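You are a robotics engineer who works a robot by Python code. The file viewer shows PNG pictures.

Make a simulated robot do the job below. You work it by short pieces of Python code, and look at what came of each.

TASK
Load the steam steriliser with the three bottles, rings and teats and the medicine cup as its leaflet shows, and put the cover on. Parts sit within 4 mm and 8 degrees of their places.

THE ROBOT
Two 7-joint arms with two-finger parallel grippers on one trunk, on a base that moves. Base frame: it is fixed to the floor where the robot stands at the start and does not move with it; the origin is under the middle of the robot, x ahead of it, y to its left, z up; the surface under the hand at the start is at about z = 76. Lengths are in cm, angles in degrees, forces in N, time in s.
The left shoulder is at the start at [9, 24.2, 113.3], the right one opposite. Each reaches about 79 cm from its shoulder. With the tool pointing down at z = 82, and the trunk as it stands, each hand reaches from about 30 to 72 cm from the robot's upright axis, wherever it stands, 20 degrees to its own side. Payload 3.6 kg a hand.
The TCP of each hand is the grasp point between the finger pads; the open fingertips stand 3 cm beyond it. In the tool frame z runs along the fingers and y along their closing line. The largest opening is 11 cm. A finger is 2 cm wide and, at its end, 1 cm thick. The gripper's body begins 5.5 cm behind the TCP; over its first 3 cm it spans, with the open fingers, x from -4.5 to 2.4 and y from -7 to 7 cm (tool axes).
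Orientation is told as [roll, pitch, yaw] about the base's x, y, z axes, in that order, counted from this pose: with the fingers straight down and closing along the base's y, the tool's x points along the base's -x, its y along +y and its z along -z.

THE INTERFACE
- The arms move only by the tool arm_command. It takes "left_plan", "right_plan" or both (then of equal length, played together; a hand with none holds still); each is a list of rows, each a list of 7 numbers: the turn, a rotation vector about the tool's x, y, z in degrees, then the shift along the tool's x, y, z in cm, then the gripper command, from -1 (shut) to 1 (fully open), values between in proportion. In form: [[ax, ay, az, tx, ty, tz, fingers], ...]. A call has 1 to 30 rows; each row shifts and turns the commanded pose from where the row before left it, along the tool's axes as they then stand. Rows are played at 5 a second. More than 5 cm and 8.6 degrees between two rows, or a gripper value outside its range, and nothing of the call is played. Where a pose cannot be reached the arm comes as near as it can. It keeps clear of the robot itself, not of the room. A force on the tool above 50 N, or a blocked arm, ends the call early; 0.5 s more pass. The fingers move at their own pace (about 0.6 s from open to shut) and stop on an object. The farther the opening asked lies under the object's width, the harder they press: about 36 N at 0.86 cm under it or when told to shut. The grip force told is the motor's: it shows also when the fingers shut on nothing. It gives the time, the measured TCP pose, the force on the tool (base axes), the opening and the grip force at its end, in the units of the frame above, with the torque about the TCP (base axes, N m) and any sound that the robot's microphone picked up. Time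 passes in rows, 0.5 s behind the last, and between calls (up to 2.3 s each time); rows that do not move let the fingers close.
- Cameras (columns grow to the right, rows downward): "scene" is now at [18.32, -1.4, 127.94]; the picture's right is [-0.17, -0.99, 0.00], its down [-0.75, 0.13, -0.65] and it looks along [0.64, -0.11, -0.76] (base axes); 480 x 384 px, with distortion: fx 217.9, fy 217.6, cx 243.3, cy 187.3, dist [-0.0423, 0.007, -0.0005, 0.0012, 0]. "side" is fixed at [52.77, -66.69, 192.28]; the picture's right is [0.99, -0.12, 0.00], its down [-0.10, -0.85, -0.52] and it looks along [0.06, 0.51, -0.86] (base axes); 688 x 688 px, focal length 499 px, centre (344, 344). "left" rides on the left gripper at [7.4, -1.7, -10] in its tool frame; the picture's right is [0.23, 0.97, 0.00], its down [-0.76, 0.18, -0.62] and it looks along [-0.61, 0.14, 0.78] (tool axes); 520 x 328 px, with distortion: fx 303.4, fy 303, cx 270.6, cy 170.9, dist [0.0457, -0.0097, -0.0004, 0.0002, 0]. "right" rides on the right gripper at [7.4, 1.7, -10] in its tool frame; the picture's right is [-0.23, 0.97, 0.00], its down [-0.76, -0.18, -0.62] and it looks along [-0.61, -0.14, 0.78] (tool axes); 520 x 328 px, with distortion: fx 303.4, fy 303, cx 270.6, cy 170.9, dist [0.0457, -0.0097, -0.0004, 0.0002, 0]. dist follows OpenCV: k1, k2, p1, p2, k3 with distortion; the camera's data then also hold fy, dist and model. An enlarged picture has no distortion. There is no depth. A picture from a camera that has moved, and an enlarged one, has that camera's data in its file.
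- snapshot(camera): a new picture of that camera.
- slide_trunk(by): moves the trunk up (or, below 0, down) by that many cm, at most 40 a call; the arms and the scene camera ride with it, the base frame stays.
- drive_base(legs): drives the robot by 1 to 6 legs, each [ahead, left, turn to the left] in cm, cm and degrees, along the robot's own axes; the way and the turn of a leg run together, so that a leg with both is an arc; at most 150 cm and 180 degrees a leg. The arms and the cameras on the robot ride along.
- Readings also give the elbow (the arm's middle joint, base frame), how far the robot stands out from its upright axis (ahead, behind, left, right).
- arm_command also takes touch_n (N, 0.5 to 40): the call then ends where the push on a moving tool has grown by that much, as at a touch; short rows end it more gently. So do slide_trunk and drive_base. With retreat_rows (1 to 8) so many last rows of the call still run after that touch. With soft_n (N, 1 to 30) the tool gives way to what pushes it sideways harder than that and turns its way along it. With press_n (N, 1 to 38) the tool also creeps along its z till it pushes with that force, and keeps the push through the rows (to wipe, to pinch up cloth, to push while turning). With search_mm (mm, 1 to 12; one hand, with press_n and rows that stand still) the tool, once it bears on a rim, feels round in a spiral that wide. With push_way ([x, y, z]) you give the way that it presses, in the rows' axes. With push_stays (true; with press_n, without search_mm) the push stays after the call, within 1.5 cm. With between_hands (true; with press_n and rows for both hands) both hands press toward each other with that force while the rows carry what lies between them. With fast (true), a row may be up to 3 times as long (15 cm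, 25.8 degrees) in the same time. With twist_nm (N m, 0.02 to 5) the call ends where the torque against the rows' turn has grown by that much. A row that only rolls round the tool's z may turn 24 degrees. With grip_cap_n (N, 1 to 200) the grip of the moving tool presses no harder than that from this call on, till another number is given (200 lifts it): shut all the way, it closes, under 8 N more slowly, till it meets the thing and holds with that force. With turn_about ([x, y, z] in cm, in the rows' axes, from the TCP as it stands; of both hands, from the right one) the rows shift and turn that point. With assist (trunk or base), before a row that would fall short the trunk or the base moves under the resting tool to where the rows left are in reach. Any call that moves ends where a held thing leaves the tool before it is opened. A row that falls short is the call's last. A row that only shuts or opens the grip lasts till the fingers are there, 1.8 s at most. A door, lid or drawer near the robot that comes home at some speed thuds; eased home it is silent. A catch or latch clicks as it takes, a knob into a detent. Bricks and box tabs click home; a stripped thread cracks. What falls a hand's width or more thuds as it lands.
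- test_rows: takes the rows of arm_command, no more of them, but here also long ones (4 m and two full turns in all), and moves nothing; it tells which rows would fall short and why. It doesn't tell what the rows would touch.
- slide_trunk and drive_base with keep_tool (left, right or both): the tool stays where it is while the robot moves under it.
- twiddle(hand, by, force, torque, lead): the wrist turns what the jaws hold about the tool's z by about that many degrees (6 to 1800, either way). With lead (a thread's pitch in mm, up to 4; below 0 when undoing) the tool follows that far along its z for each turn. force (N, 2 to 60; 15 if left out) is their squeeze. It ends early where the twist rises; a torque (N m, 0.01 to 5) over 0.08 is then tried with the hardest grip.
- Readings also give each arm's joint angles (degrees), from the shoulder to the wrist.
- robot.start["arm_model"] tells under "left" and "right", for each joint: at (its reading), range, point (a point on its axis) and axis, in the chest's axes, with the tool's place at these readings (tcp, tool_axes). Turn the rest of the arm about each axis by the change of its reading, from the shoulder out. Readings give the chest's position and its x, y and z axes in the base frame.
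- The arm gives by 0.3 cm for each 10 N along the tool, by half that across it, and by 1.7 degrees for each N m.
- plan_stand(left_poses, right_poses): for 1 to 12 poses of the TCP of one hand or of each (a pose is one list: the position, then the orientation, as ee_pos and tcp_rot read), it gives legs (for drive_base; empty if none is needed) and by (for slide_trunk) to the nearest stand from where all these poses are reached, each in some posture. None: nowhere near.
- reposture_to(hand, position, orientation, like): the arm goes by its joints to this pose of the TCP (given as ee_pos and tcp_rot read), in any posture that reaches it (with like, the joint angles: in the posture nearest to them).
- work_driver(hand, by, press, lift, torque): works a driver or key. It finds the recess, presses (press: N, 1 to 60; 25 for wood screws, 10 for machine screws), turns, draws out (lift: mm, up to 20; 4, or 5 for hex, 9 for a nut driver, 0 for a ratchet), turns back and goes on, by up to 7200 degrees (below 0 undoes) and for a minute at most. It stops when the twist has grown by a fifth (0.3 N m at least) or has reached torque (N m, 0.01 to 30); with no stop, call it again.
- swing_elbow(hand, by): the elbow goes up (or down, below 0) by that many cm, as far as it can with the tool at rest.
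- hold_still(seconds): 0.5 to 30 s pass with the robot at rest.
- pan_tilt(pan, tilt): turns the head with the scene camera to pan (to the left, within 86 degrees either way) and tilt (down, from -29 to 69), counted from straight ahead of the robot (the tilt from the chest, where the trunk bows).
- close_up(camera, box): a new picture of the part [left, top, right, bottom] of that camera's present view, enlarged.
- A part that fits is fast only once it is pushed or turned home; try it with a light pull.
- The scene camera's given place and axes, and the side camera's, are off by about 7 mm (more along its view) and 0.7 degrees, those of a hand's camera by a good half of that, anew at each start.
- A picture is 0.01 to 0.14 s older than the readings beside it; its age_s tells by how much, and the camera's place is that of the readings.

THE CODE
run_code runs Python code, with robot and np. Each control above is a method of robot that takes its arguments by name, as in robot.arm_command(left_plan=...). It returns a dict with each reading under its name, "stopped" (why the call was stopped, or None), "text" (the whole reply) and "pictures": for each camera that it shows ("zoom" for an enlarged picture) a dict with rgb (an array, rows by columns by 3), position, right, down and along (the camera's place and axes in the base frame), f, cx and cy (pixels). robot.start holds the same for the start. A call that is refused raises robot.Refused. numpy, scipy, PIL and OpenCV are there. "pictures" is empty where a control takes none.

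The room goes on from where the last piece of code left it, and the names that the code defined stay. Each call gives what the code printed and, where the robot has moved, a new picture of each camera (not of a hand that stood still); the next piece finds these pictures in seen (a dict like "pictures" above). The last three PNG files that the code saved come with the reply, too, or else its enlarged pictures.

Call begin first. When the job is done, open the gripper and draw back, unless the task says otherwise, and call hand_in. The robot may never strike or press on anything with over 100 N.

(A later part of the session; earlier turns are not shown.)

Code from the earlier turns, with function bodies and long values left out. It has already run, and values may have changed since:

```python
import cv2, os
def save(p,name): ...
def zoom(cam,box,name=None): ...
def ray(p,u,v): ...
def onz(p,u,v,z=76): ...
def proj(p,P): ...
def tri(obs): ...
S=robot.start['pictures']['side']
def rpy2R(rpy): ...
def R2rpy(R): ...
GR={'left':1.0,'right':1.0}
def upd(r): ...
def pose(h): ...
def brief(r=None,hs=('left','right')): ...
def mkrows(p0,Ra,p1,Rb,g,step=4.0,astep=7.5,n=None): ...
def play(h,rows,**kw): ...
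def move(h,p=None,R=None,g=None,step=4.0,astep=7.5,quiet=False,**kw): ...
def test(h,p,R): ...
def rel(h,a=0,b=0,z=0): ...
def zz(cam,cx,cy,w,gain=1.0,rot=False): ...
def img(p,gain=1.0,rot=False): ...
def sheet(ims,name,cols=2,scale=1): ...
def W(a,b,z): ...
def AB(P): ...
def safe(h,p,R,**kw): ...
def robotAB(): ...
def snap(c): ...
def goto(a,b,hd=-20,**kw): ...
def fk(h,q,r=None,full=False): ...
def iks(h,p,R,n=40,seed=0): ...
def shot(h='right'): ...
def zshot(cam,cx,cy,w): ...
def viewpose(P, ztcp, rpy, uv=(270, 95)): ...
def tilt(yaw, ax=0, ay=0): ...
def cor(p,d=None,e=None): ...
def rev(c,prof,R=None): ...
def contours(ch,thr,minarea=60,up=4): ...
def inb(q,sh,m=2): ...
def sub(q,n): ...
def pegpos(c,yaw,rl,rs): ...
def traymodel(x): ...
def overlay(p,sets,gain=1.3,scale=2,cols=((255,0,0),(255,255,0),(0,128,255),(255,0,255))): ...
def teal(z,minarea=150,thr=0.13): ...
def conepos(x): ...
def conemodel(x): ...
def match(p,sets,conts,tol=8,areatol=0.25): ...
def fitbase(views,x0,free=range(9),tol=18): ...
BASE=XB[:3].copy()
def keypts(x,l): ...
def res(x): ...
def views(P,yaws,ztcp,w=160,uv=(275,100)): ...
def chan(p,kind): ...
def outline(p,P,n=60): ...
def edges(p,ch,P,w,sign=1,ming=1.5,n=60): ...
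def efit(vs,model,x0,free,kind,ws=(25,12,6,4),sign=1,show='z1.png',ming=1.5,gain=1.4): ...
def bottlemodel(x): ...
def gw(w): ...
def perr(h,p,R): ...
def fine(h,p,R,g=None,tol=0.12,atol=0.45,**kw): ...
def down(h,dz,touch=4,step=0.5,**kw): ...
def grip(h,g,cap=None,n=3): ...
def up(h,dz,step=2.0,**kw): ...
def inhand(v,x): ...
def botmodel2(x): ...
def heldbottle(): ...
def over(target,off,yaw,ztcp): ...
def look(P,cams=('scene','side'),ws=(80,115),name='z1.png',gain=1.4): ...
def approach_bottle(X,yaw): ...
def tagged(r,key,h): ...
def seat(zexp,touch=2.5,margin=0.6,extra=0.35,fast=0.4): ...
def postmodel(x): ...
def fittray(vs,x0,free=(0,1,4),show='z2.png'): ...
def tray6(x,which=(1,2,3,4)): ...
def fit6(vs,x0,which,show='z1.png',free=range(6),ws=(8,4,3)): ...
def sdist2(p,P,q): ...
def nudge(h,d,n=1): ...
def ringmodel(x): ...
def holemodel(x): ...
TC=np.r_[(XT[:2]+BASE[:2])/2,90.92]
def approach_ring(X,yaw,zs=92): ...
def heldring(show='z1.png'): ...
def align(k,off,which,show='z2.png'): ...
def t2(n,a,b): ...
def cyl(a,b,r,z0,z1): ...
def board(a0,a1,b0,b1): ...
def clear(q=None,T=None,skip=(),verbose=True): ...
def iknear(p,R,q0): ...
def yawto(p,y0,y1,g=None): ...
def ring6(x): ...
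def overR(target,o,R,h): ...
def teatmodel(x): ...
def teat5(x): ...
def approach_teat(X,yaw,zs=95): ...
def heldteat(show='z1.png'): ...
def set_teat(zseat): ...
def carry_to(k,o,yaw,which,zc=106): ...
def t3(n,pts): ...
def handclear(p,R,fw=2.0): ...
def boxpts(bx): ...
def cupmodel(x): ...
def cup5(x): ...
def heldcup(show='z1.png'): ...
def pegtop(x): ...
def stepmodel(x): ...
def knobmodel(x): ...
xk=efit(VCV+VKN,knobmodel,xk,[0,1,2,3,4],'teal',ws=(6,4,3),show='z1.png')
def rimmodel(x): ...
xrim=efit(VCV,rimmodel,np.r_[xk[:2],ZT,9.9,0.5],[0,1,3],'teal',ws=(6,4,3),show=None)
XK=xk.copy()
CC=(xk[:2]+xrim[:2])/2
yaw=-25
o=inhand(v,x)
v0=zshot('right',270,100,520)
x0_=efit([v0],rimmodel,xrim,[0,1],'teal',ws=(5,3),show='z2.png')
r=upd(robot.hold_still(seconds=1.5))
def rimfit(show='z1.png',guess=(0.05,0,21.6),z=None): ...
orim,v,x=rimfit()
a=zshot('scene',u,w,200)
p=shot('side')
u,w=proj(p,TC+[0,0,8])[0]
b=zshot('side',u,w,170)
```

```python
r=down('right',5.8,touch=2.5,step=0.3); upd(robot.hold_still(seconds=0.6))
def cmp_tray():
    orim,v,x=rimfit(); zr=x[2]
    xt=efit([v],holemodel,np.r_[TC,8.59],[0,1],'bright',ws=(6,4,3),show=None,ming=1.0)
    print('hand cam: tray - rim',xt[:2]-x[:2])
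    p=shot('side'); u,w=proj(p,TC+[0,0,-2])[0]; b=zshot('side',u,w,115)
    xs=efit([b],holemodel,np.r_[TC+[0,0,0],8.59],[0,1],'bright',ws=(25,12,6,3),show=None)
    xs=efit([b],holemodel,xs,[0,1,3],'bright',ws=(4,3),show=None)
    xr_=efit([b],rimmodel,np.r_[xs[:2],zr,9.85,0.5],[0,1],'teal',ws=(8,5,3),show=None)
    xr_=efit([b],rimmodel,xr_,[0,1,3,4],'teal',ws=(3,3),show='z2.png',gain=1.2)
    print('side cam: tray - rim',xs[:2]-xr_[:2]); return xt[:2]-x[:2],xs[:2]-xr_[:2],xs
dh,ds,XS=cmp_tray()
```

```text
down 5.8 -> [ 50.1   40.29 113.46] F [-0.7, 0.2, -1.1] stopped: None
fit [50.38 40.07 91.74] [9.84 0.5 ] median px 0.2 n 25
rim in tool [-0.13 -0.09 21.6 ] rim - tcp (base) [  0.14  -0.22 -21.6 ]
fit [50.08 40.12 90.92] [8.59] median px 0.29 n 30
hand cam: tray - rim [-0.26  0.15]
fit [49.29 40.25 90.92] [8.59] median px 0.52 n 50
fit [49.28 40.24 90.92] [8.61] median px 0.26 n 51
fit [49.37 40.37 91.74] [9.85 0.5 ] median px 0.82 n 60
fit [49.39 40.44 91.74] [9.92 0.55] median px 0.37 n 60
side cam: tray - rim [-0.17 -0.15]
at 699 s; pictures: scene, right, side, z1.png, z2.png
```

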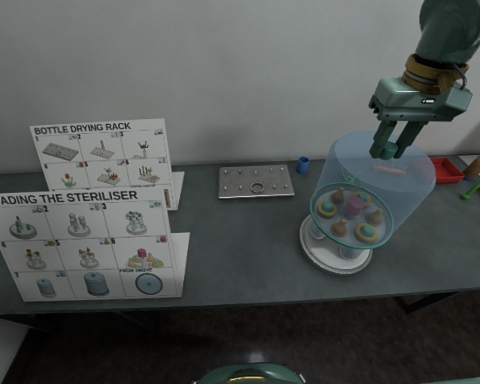

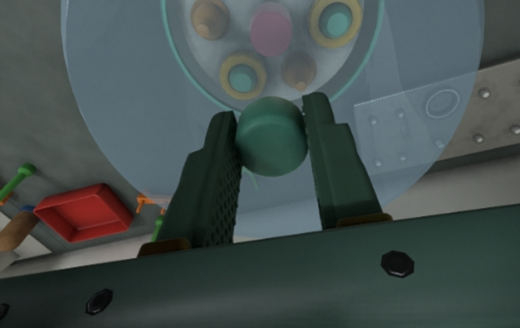

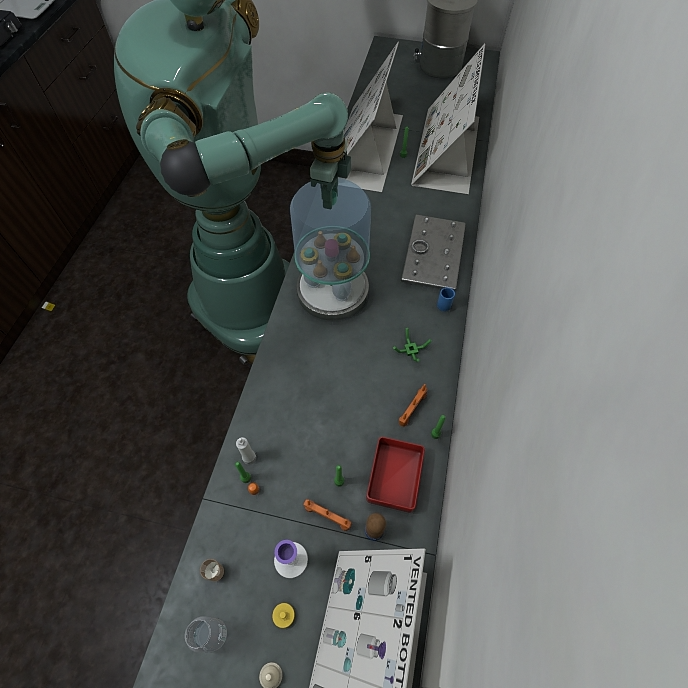

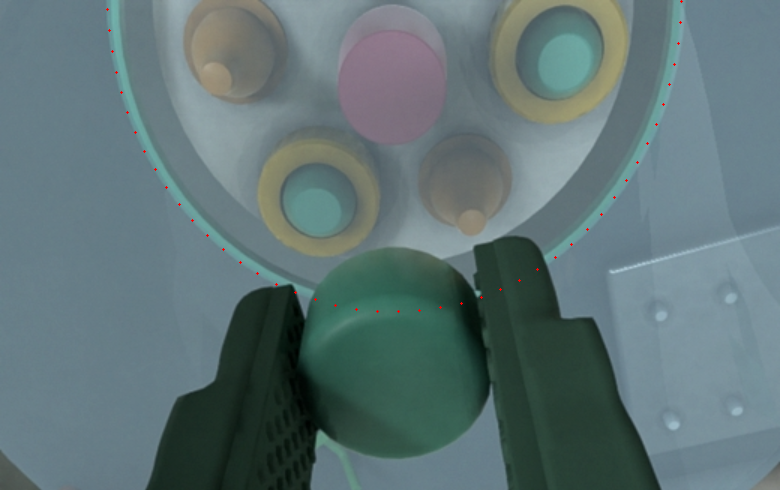

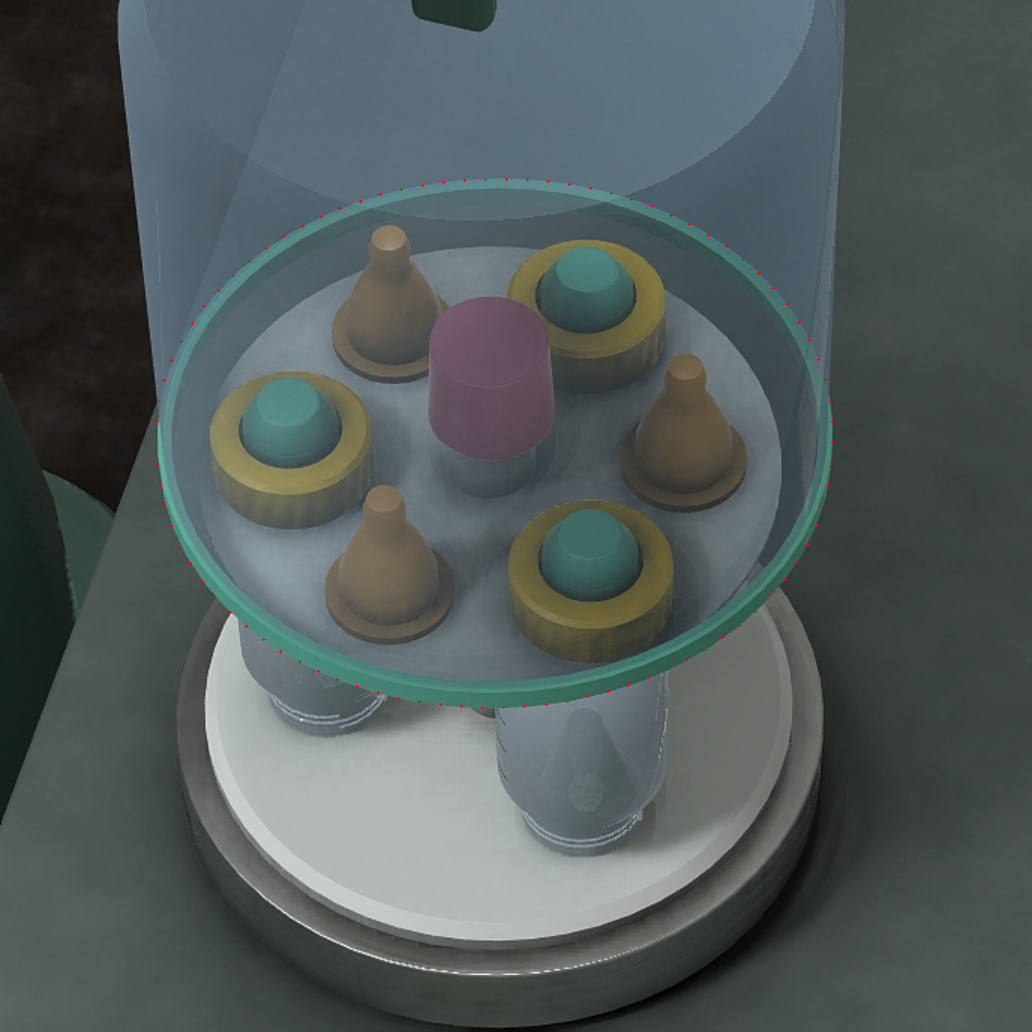

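```python
nudge('right',[-0.18,0.1,0],n=2)
r=down('right',pose('right')[0][2]-102.3,touch=2.5,step=0.3); r=upd(robot.hold_still(seconds=0.8)); brief(r,('right',))
def cmp_base():
    orim,v,x=rimfit(); zr=x[2]
    p=shot('side'); u,w=proj(p,BASE+[0,0,4])[0]; b=zshot('side',u,w,115)
    def basem(x): return [rev(x[:3],[(10.27,-3.2),(10.27,-0.1)])]
    xr_=efit([b],rimmodel,np.r_[XS[:2],zr,9.92,0.55],[0,1],'teal',ws=(10,5,3),show=None)
    print('side cam rim - tray axis',xr_[:2]-XS[:2],' hand cam rim - base',x[:2]-BASE[:2])
    p=shot('scene'); u,w=proj(p,BASE+[0,0,4])[0]; a=zshot('scene',u,w,120)
    sheet([img(a,1.4),img(b,1.3)],'z2.png')
cmp_base()
```

```text
down 11.079999999999998 -> [ 49.94  40.36 102.27] F [-0.9, 0.2, -2.5] stopped: None
t 709.1 stopped: None base [28.22, 61.76, -19.7]
  right [60.73, 20.84, 102.27] [-0.2, -0.2, -24.9] F [0.9, -0.8, -2.0] T [-0.01, -0.02, 0.01] w 2.92 g 23.9 q [119.1, 55.2, -117.2, 112.3, -109.6, 92.3, -149.1]
fit [54.58 37.89 80.67] [5.12 0.5 ] median px 0.79 n 11
rim in tool [-4.62 -1.88 21.63] rim - tcp (base) [  3.46  -3.75 -21.6 ]
fit [49.17 40.49 80.67] [9.92 0.55] median px 0.49 n 39
side cam rim - tray axis [-0.02  0.27]  hand cam rim - base [ 3.49 -3.6 ]
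at 709 s; pictures: scene, right, side, z1.png, z2.png
```

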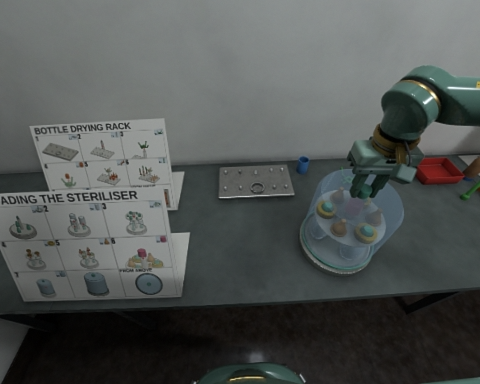

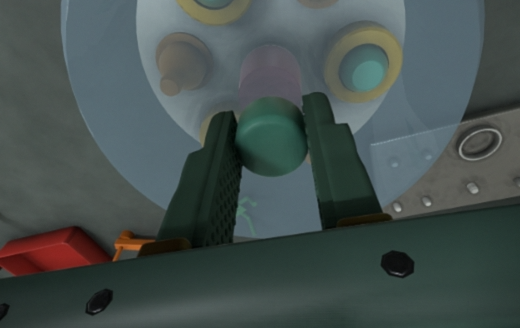

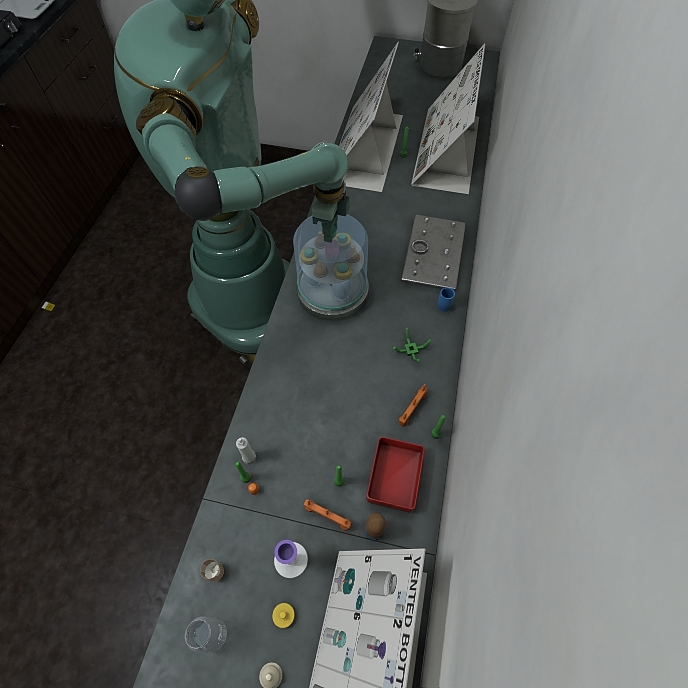

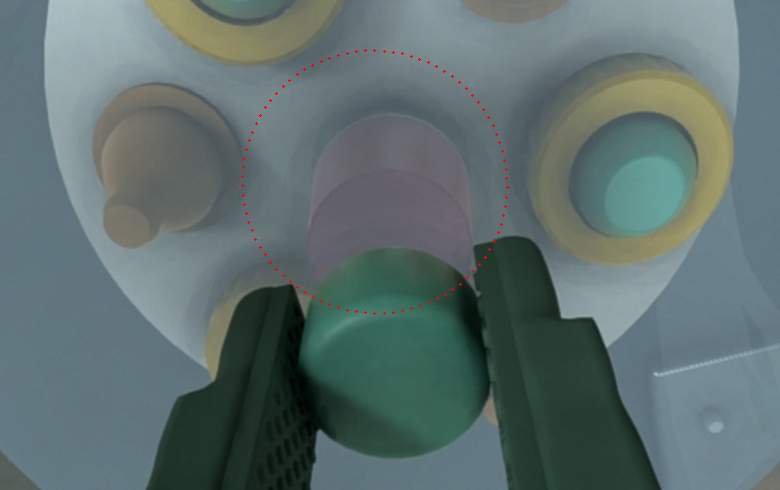

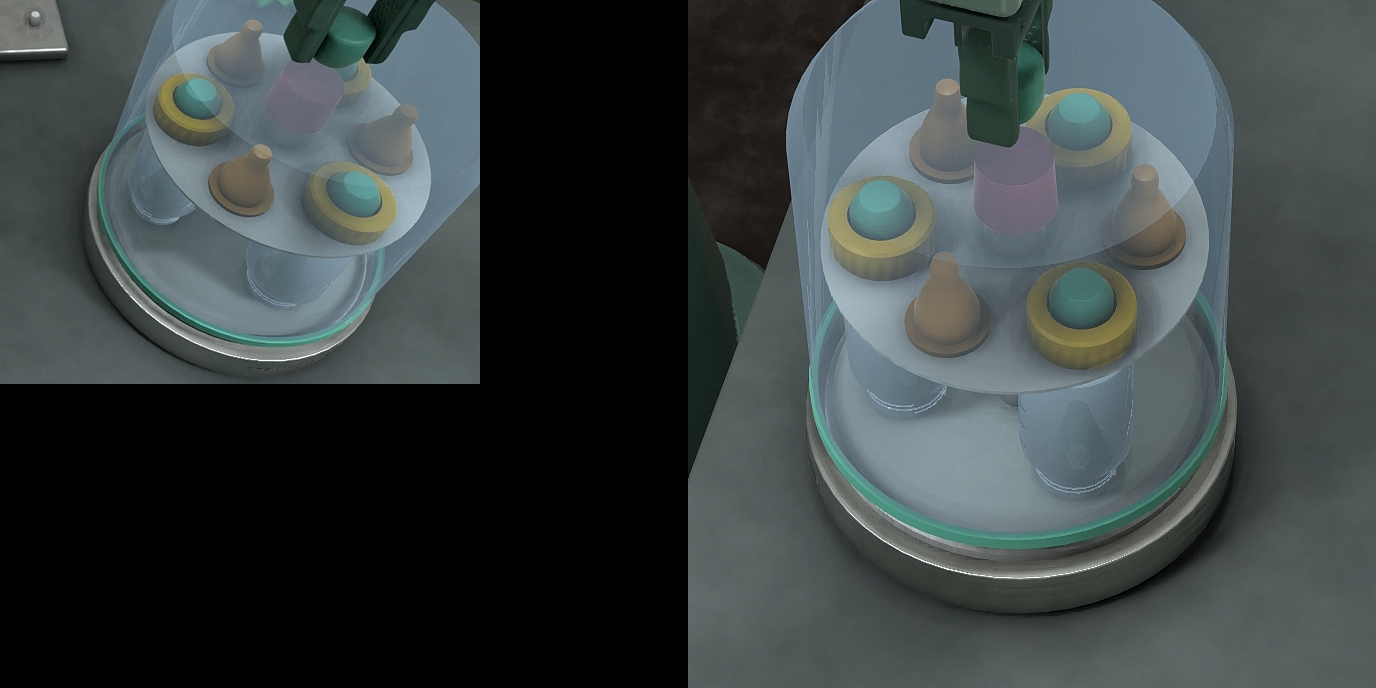

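```python
nudge('right',[0.04,-0.14,0])
r=down('right',2.0,touch=3.5,step=0.07); r=upd(robot.hold_still(seconds=0.8)); brief(r,('right',))
_=look(BASE+[0,0,2],ws=(110,100),name='z2.png')
```

```text
down 2.0 -> [ 50.1   40.16 100.76] F [0.3, 0.1, -0.8] stopped: stopped in row 25 (right hand): the force on the tool changed by as much as was asked; the commanded pose now lies on the row's line, as far along as the tool got
t 715.9 stopped: None base [28.22, 61.76, -19.7]
  right [60.82, 20.6, 100.76] [-0.1, -0.2, -24.9] F [0.6, 0.6, -0.7] T [0.04, -0.01, 0.0] w 2.92 g 24.4 q [117.0, 55.2, -117.5, 111.9, -110.4, 90.4, -148.4]
at 716 s; pictures: scene, right, side, z2.png
```

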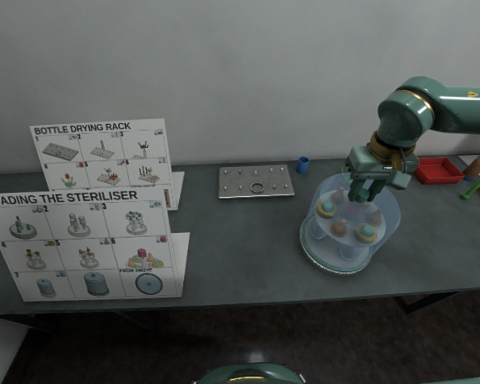

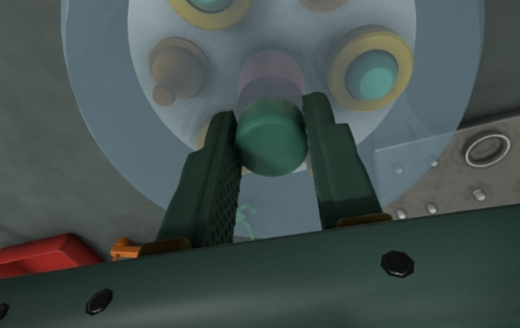

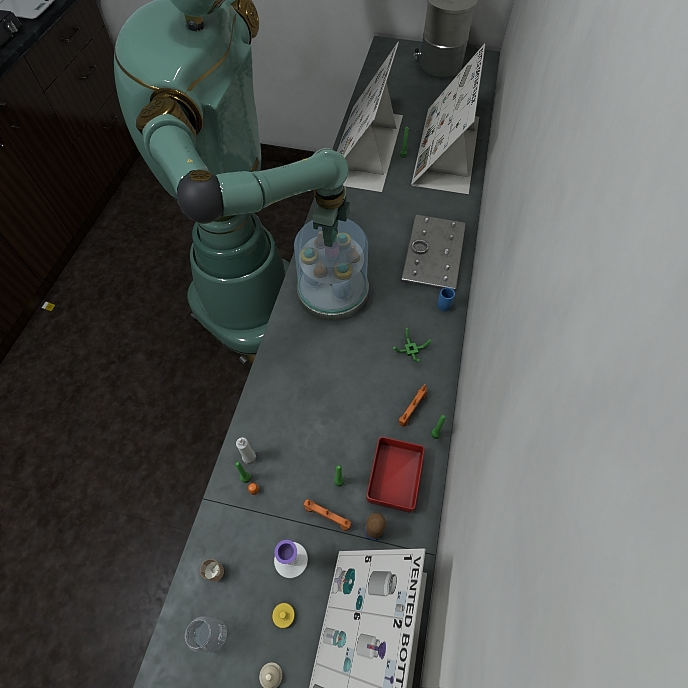

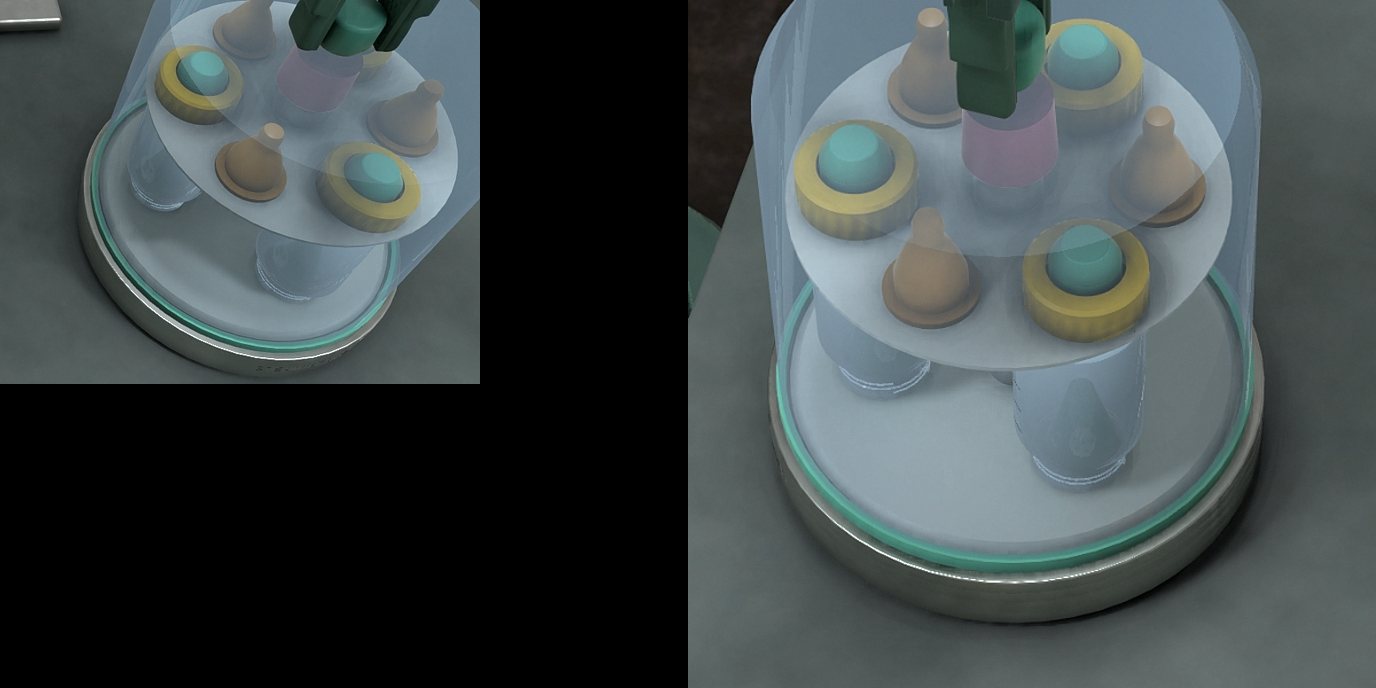

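```python
r=play('right',[[0,0,0,0,0,0.1,-1]]*4+[[0,0,0,0,0,0,-1]]*4); brief(r,('right',))
r=play('right',[[0,0,0,0,0,-0.1,-1]]*3+[[0,0,0,0,0,0,-1]]*3); brief(r,('right',))
grip('right',gw(5.5),cap=200,n=3); up('right',4,step=1.0); up('right',10,step=2.5)
move('right',g=1,quiet=True)
goto(4,50)
VZ=views(BASE+[0,0,8],[-20,-90,-160],116,w=340,uv=(275,110))
xk2=efit(VZ,knobmodel,np.r_[BASE[:2],100.0,XK[3:]],[0,1,2],'teal',ws=(8,4,3),show=None)
xr2=efit(VZ,rimmodel,np.r_[BASE[:2],79.15,9.9,0.5],[0,1,2],'teal',ws=(5,3),show='z1.png')
print('knob - base axis',xk2[:2]-BASE[:2],'rim - base axis',xr2[:2]-BASE[:2])
```

```text
t 717.6 stopped: None base [28.22, 61.76, -19.7]
  right [60.83, 20.59, 100.72] [0.0, -0.2, -24.9] F [1.0, -2.5, 6.2] T [0.19, 0.11, 0.03] w 2.92 g 24.1 q [116.8, 55.2, -117.4, 111.7, -110.3, 90.2, -148.5]
  >> right joints allow a turn about the tool's z of: [350.0, -20.0]
t 718.9 stopped: None base [28.22, 61.76, -19.7]
  right [60.83, 20.61, 100.72] [0.0, -0.2, -24.8] F [0.1, 0.2, 2.2] T [0.16, 0.06, 0.04] w 2.92 g 23.9 q [116.8, 55.2, -117.4, 111.8, -110.3, 90.2, -148.5]
  >> right joints allow a turn about the tool's z of: [350.0, -20.0]
grip w 5.52 force 0.0 F [0.2, -0.6, 0.2] None
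t 721.1 stopped: None base [28.22, 61.76, -19.7]
  right [60.74, 20.56, 104.68] [0.0, -0.2, -24.8] F [0.6, 0.2, -0.1] T [0.03, 0.03, 0.02] w 5.52 g 0.0 q [121.8, 55.5, -116.1, 111.7, -108.2, 95.7, -151.8]
  >> right joints allow a turn about the tool's z of: [350.0, -20.0]
t 722.5 stopped: None base [28.22, 61.76, -19.7]
  right [60.78, 20.54, 114.68] [0.0, -0.2, -24.8] F [0.3, -0.3, 0.2] T [0.01, 0.03, 0.05] w 5.52 g 0.1 q [133.5, 53.3, -113.6, 106.6, -103.7, 109.8, -161.5]
  >> right joints allow a turn about the tool's z of: [360.0, -10.0]
drive [ -1.5 -17.7  -0.3] -> (array([ 3.56, 49.8 ]), -19.9) None
view -20 [ 38.26  42.06 115.95]
view -90 [ 47.95  52.07 116.1 ]
view -160 [ 60.26  45.96 116.1 ]
fit [ 50.08  40.2  100.06] [1.47 1.9 ] median px 0.62 n 180
fit [50.05 40.11 79.61] [9.9 0.5] median px 0.51 n 106
knob - base axis [0.05 0.12] rim - base axis [-0.01  0.04]
at 734 s; pictures: scene, right, left, side, z1.png
```

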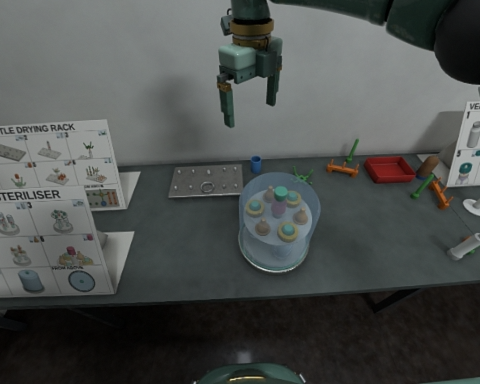

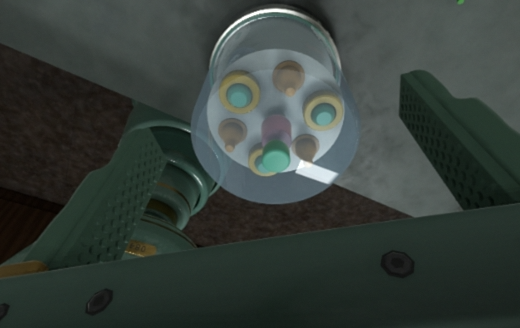

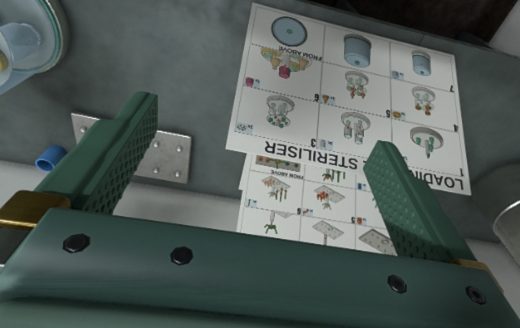

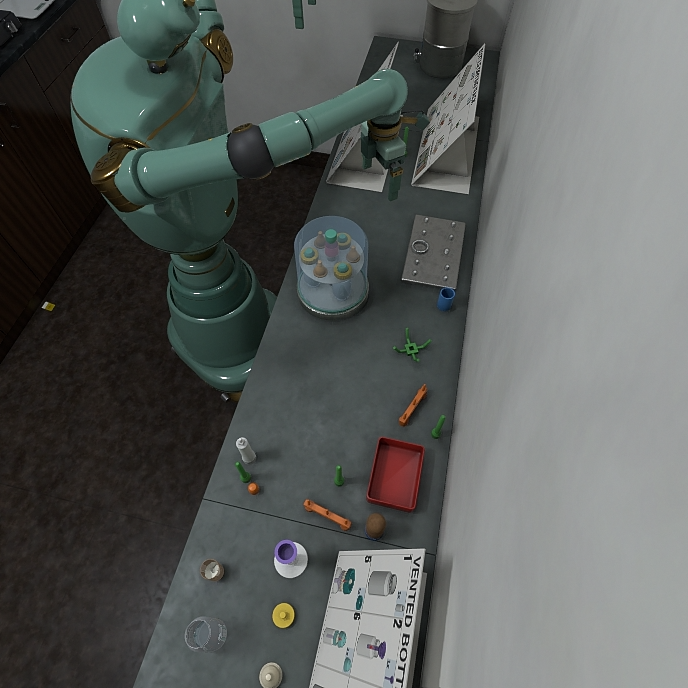

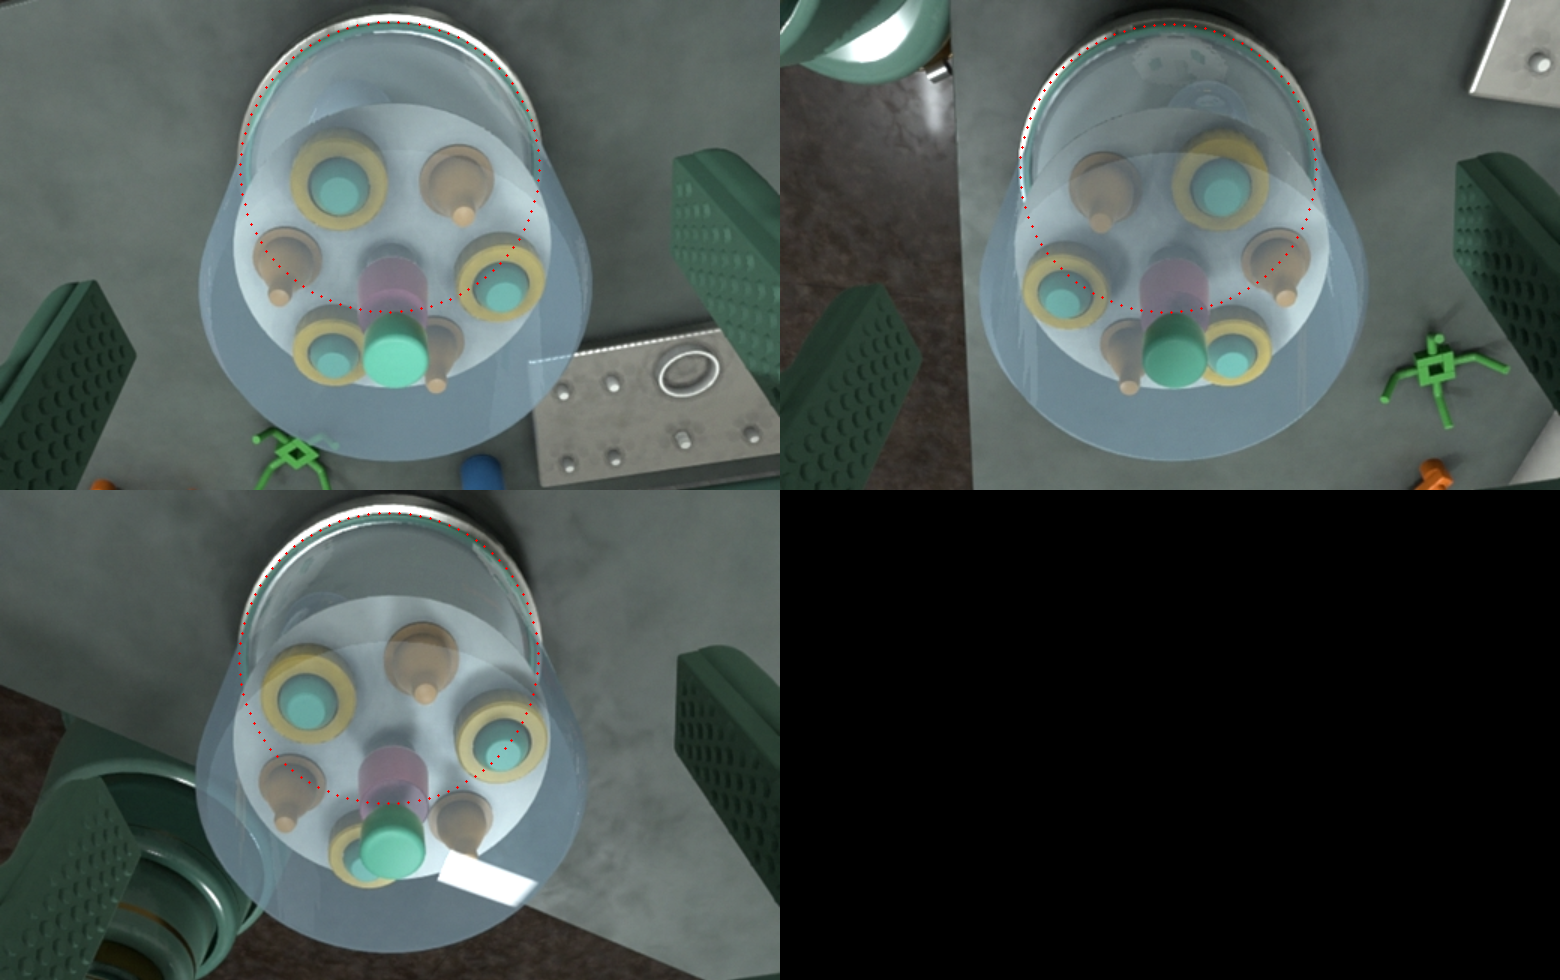

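```python
safe('right',W(52,15,116),[0,0,-230],quiet=True)
Rv=tilt(-290,0,-25); tgt=W(50,30,80)
tp=viewpose(tgt,92,R2rpy(Rv),uv=(275,90)); print(AB(tp),test('right',tp+[0,0,20],Rv))
OBS={'ster':cyl(50.08,40.05,10.4,76,100.5),'stick':cyl(42.9,-17.2,0.8,76,87.3),'wpost':cyl(41.9,-13,1.7,76,89),'stick2':cyl(64,-12,1.5,76,88)}
print(handclear(tp,Rv,5.5))
ims=[]
if handclear(tp,Rv,5.5)[0]>4:
    safe('right',tp+[0,0,20],Rv,quiet=True); safe('right',tp,Rv,step=2,quiet=True); upd(robot.hold_still(seconds=0.5))
    p=shot(); u,v=proj(cor(p),W(50,33,81))[0]; ims.append(img(zshot('right',u,v,330),1.3,True)); u,v=proj(cor(p),W(50,30,79.3))[0]; ims.append(img(zshot('right',u,v,110),1.3,True))
    safe('right',tp+[0,0,22],Rv,step=3,quiet=True)
    sheet(ims,'z1.png',scale=1.5)
safe('right',W(45,15,116),[0,0,-200],quiet=True)
yawto(W(42,20,116),-200,-50)
goto(-12,45); r=upd(robot.hold_still(seconds=2)); brief()
Sx=shot('side')
df=np.abs(cv2.GaussianBlur(Sx['rgb'].astype(np.float32),(0,0),0.8)-cv2.GaussianBlur(S['rgb'].astype(np.float32),(0,0),0.8))
sheet([img(S),img(Sx),np.clip(df*3,0,255).astype(np.uint8)],'z2.png',cols=3)
_=look(BASE+[0,0,8],ws=(110,130),name='z3.png')
```

```text
[49.66 20.69 92.  ] every row is in reach
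(6.8, {'ster': ('fingers', 6.8), 'stick': ('cam', 24.9), 'wpost': ('cam', 19.8), 'stick2': ('cam', 23.3)})
drive [-15.6  -4.8  -0.1] -> (array([-11.69,  44.69]), -20.2) None
t 756.6 stopped: None base [4.34, 45.99, -20.2]
  left [44.49, 70.05, 130.0] [-0.1, -0.8, -20.0] F [1.2, -0.6, -0.2] T [0.0, 0.0, -0.01] w 11.02 g 0.0 q [25.9, 146.9, 0.8, 113.0, -65.2, 107.7, 158.8]
  right [30.13, 5.1, 116.09] [-0.1, 0.1, -50.1] F [0.1, 0.0, 0.0] T [-0.02, 0.0, -0.01] w 10.95 g 0.0 q [144.7, 62.9, -118.5, 119.2, -103.0, 114.4, -136.1]
at 757 s; pictures: scene, right, left, side, z1.png, z3.png
```

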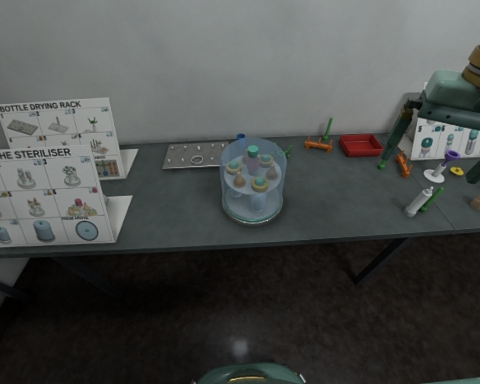

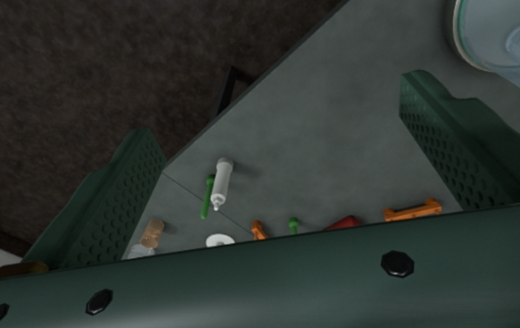

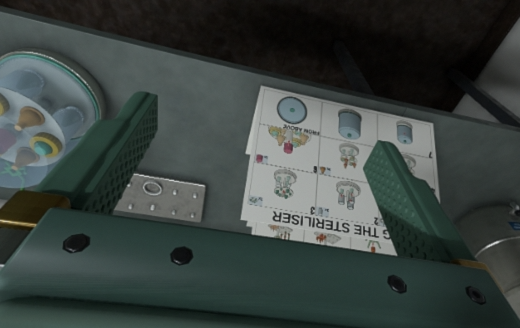

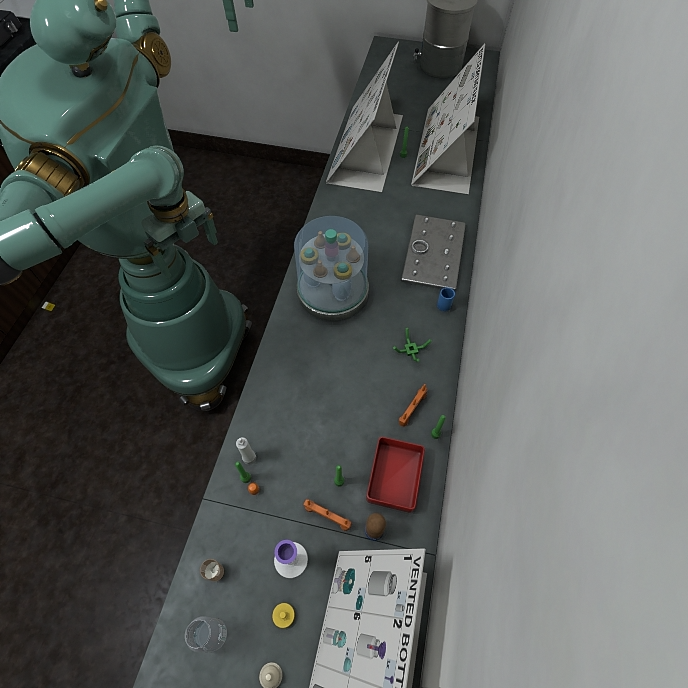

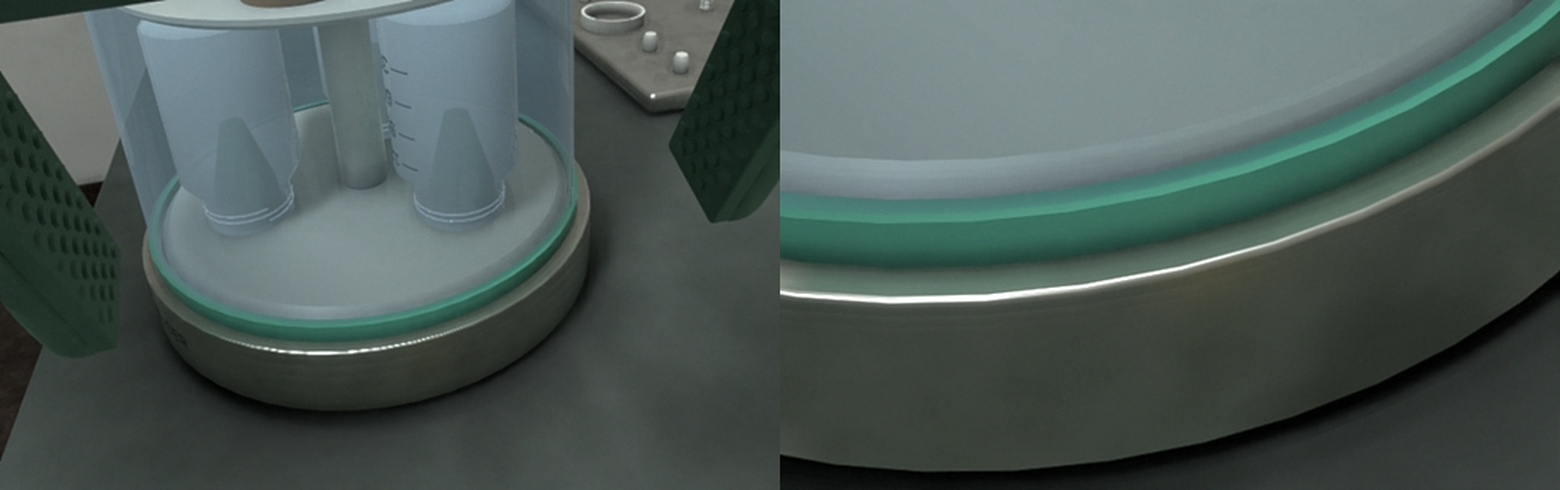

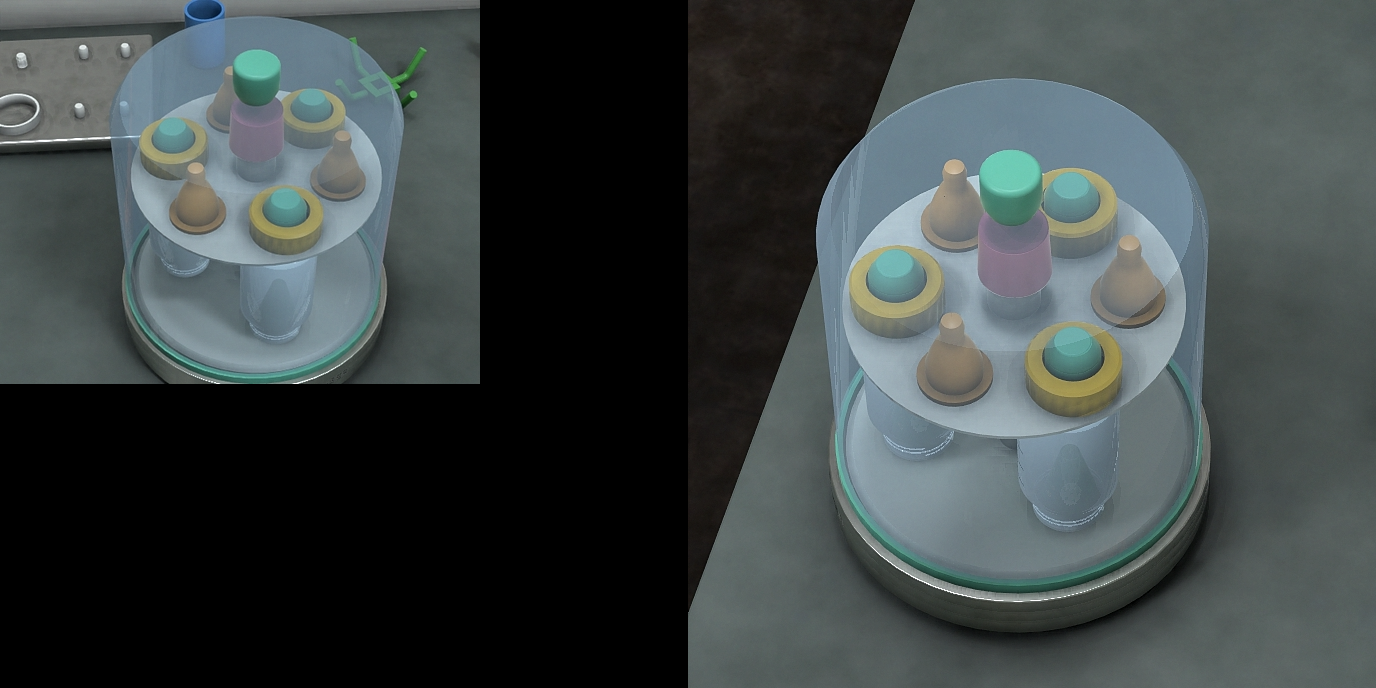

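View /workdir/runs/start0/z2.png

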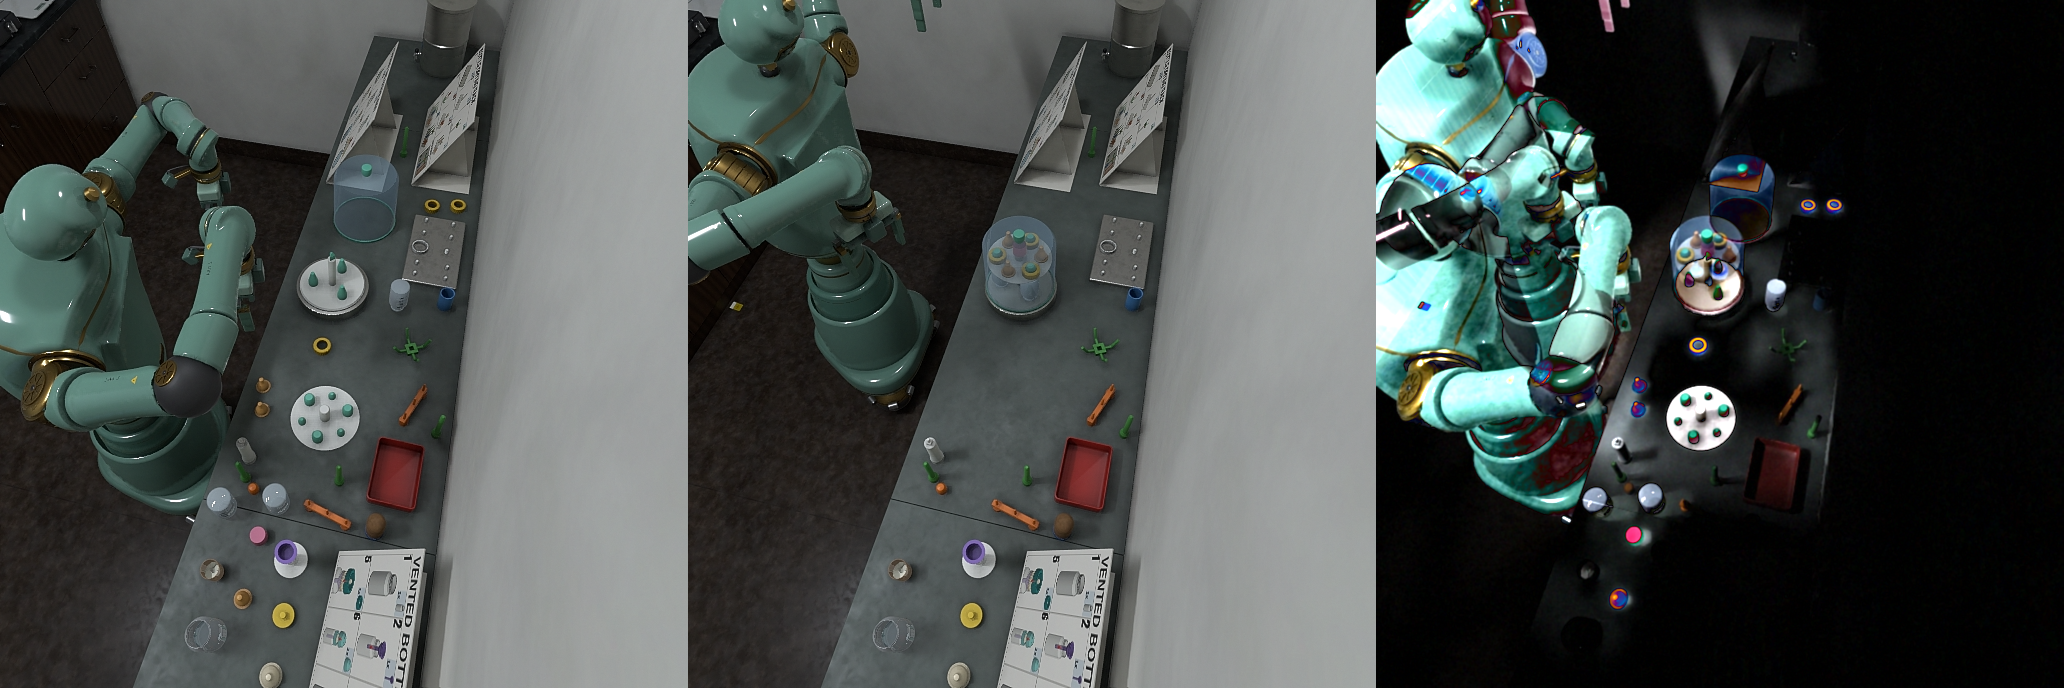

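Request:
hand_in()

```text
Handed in.
```

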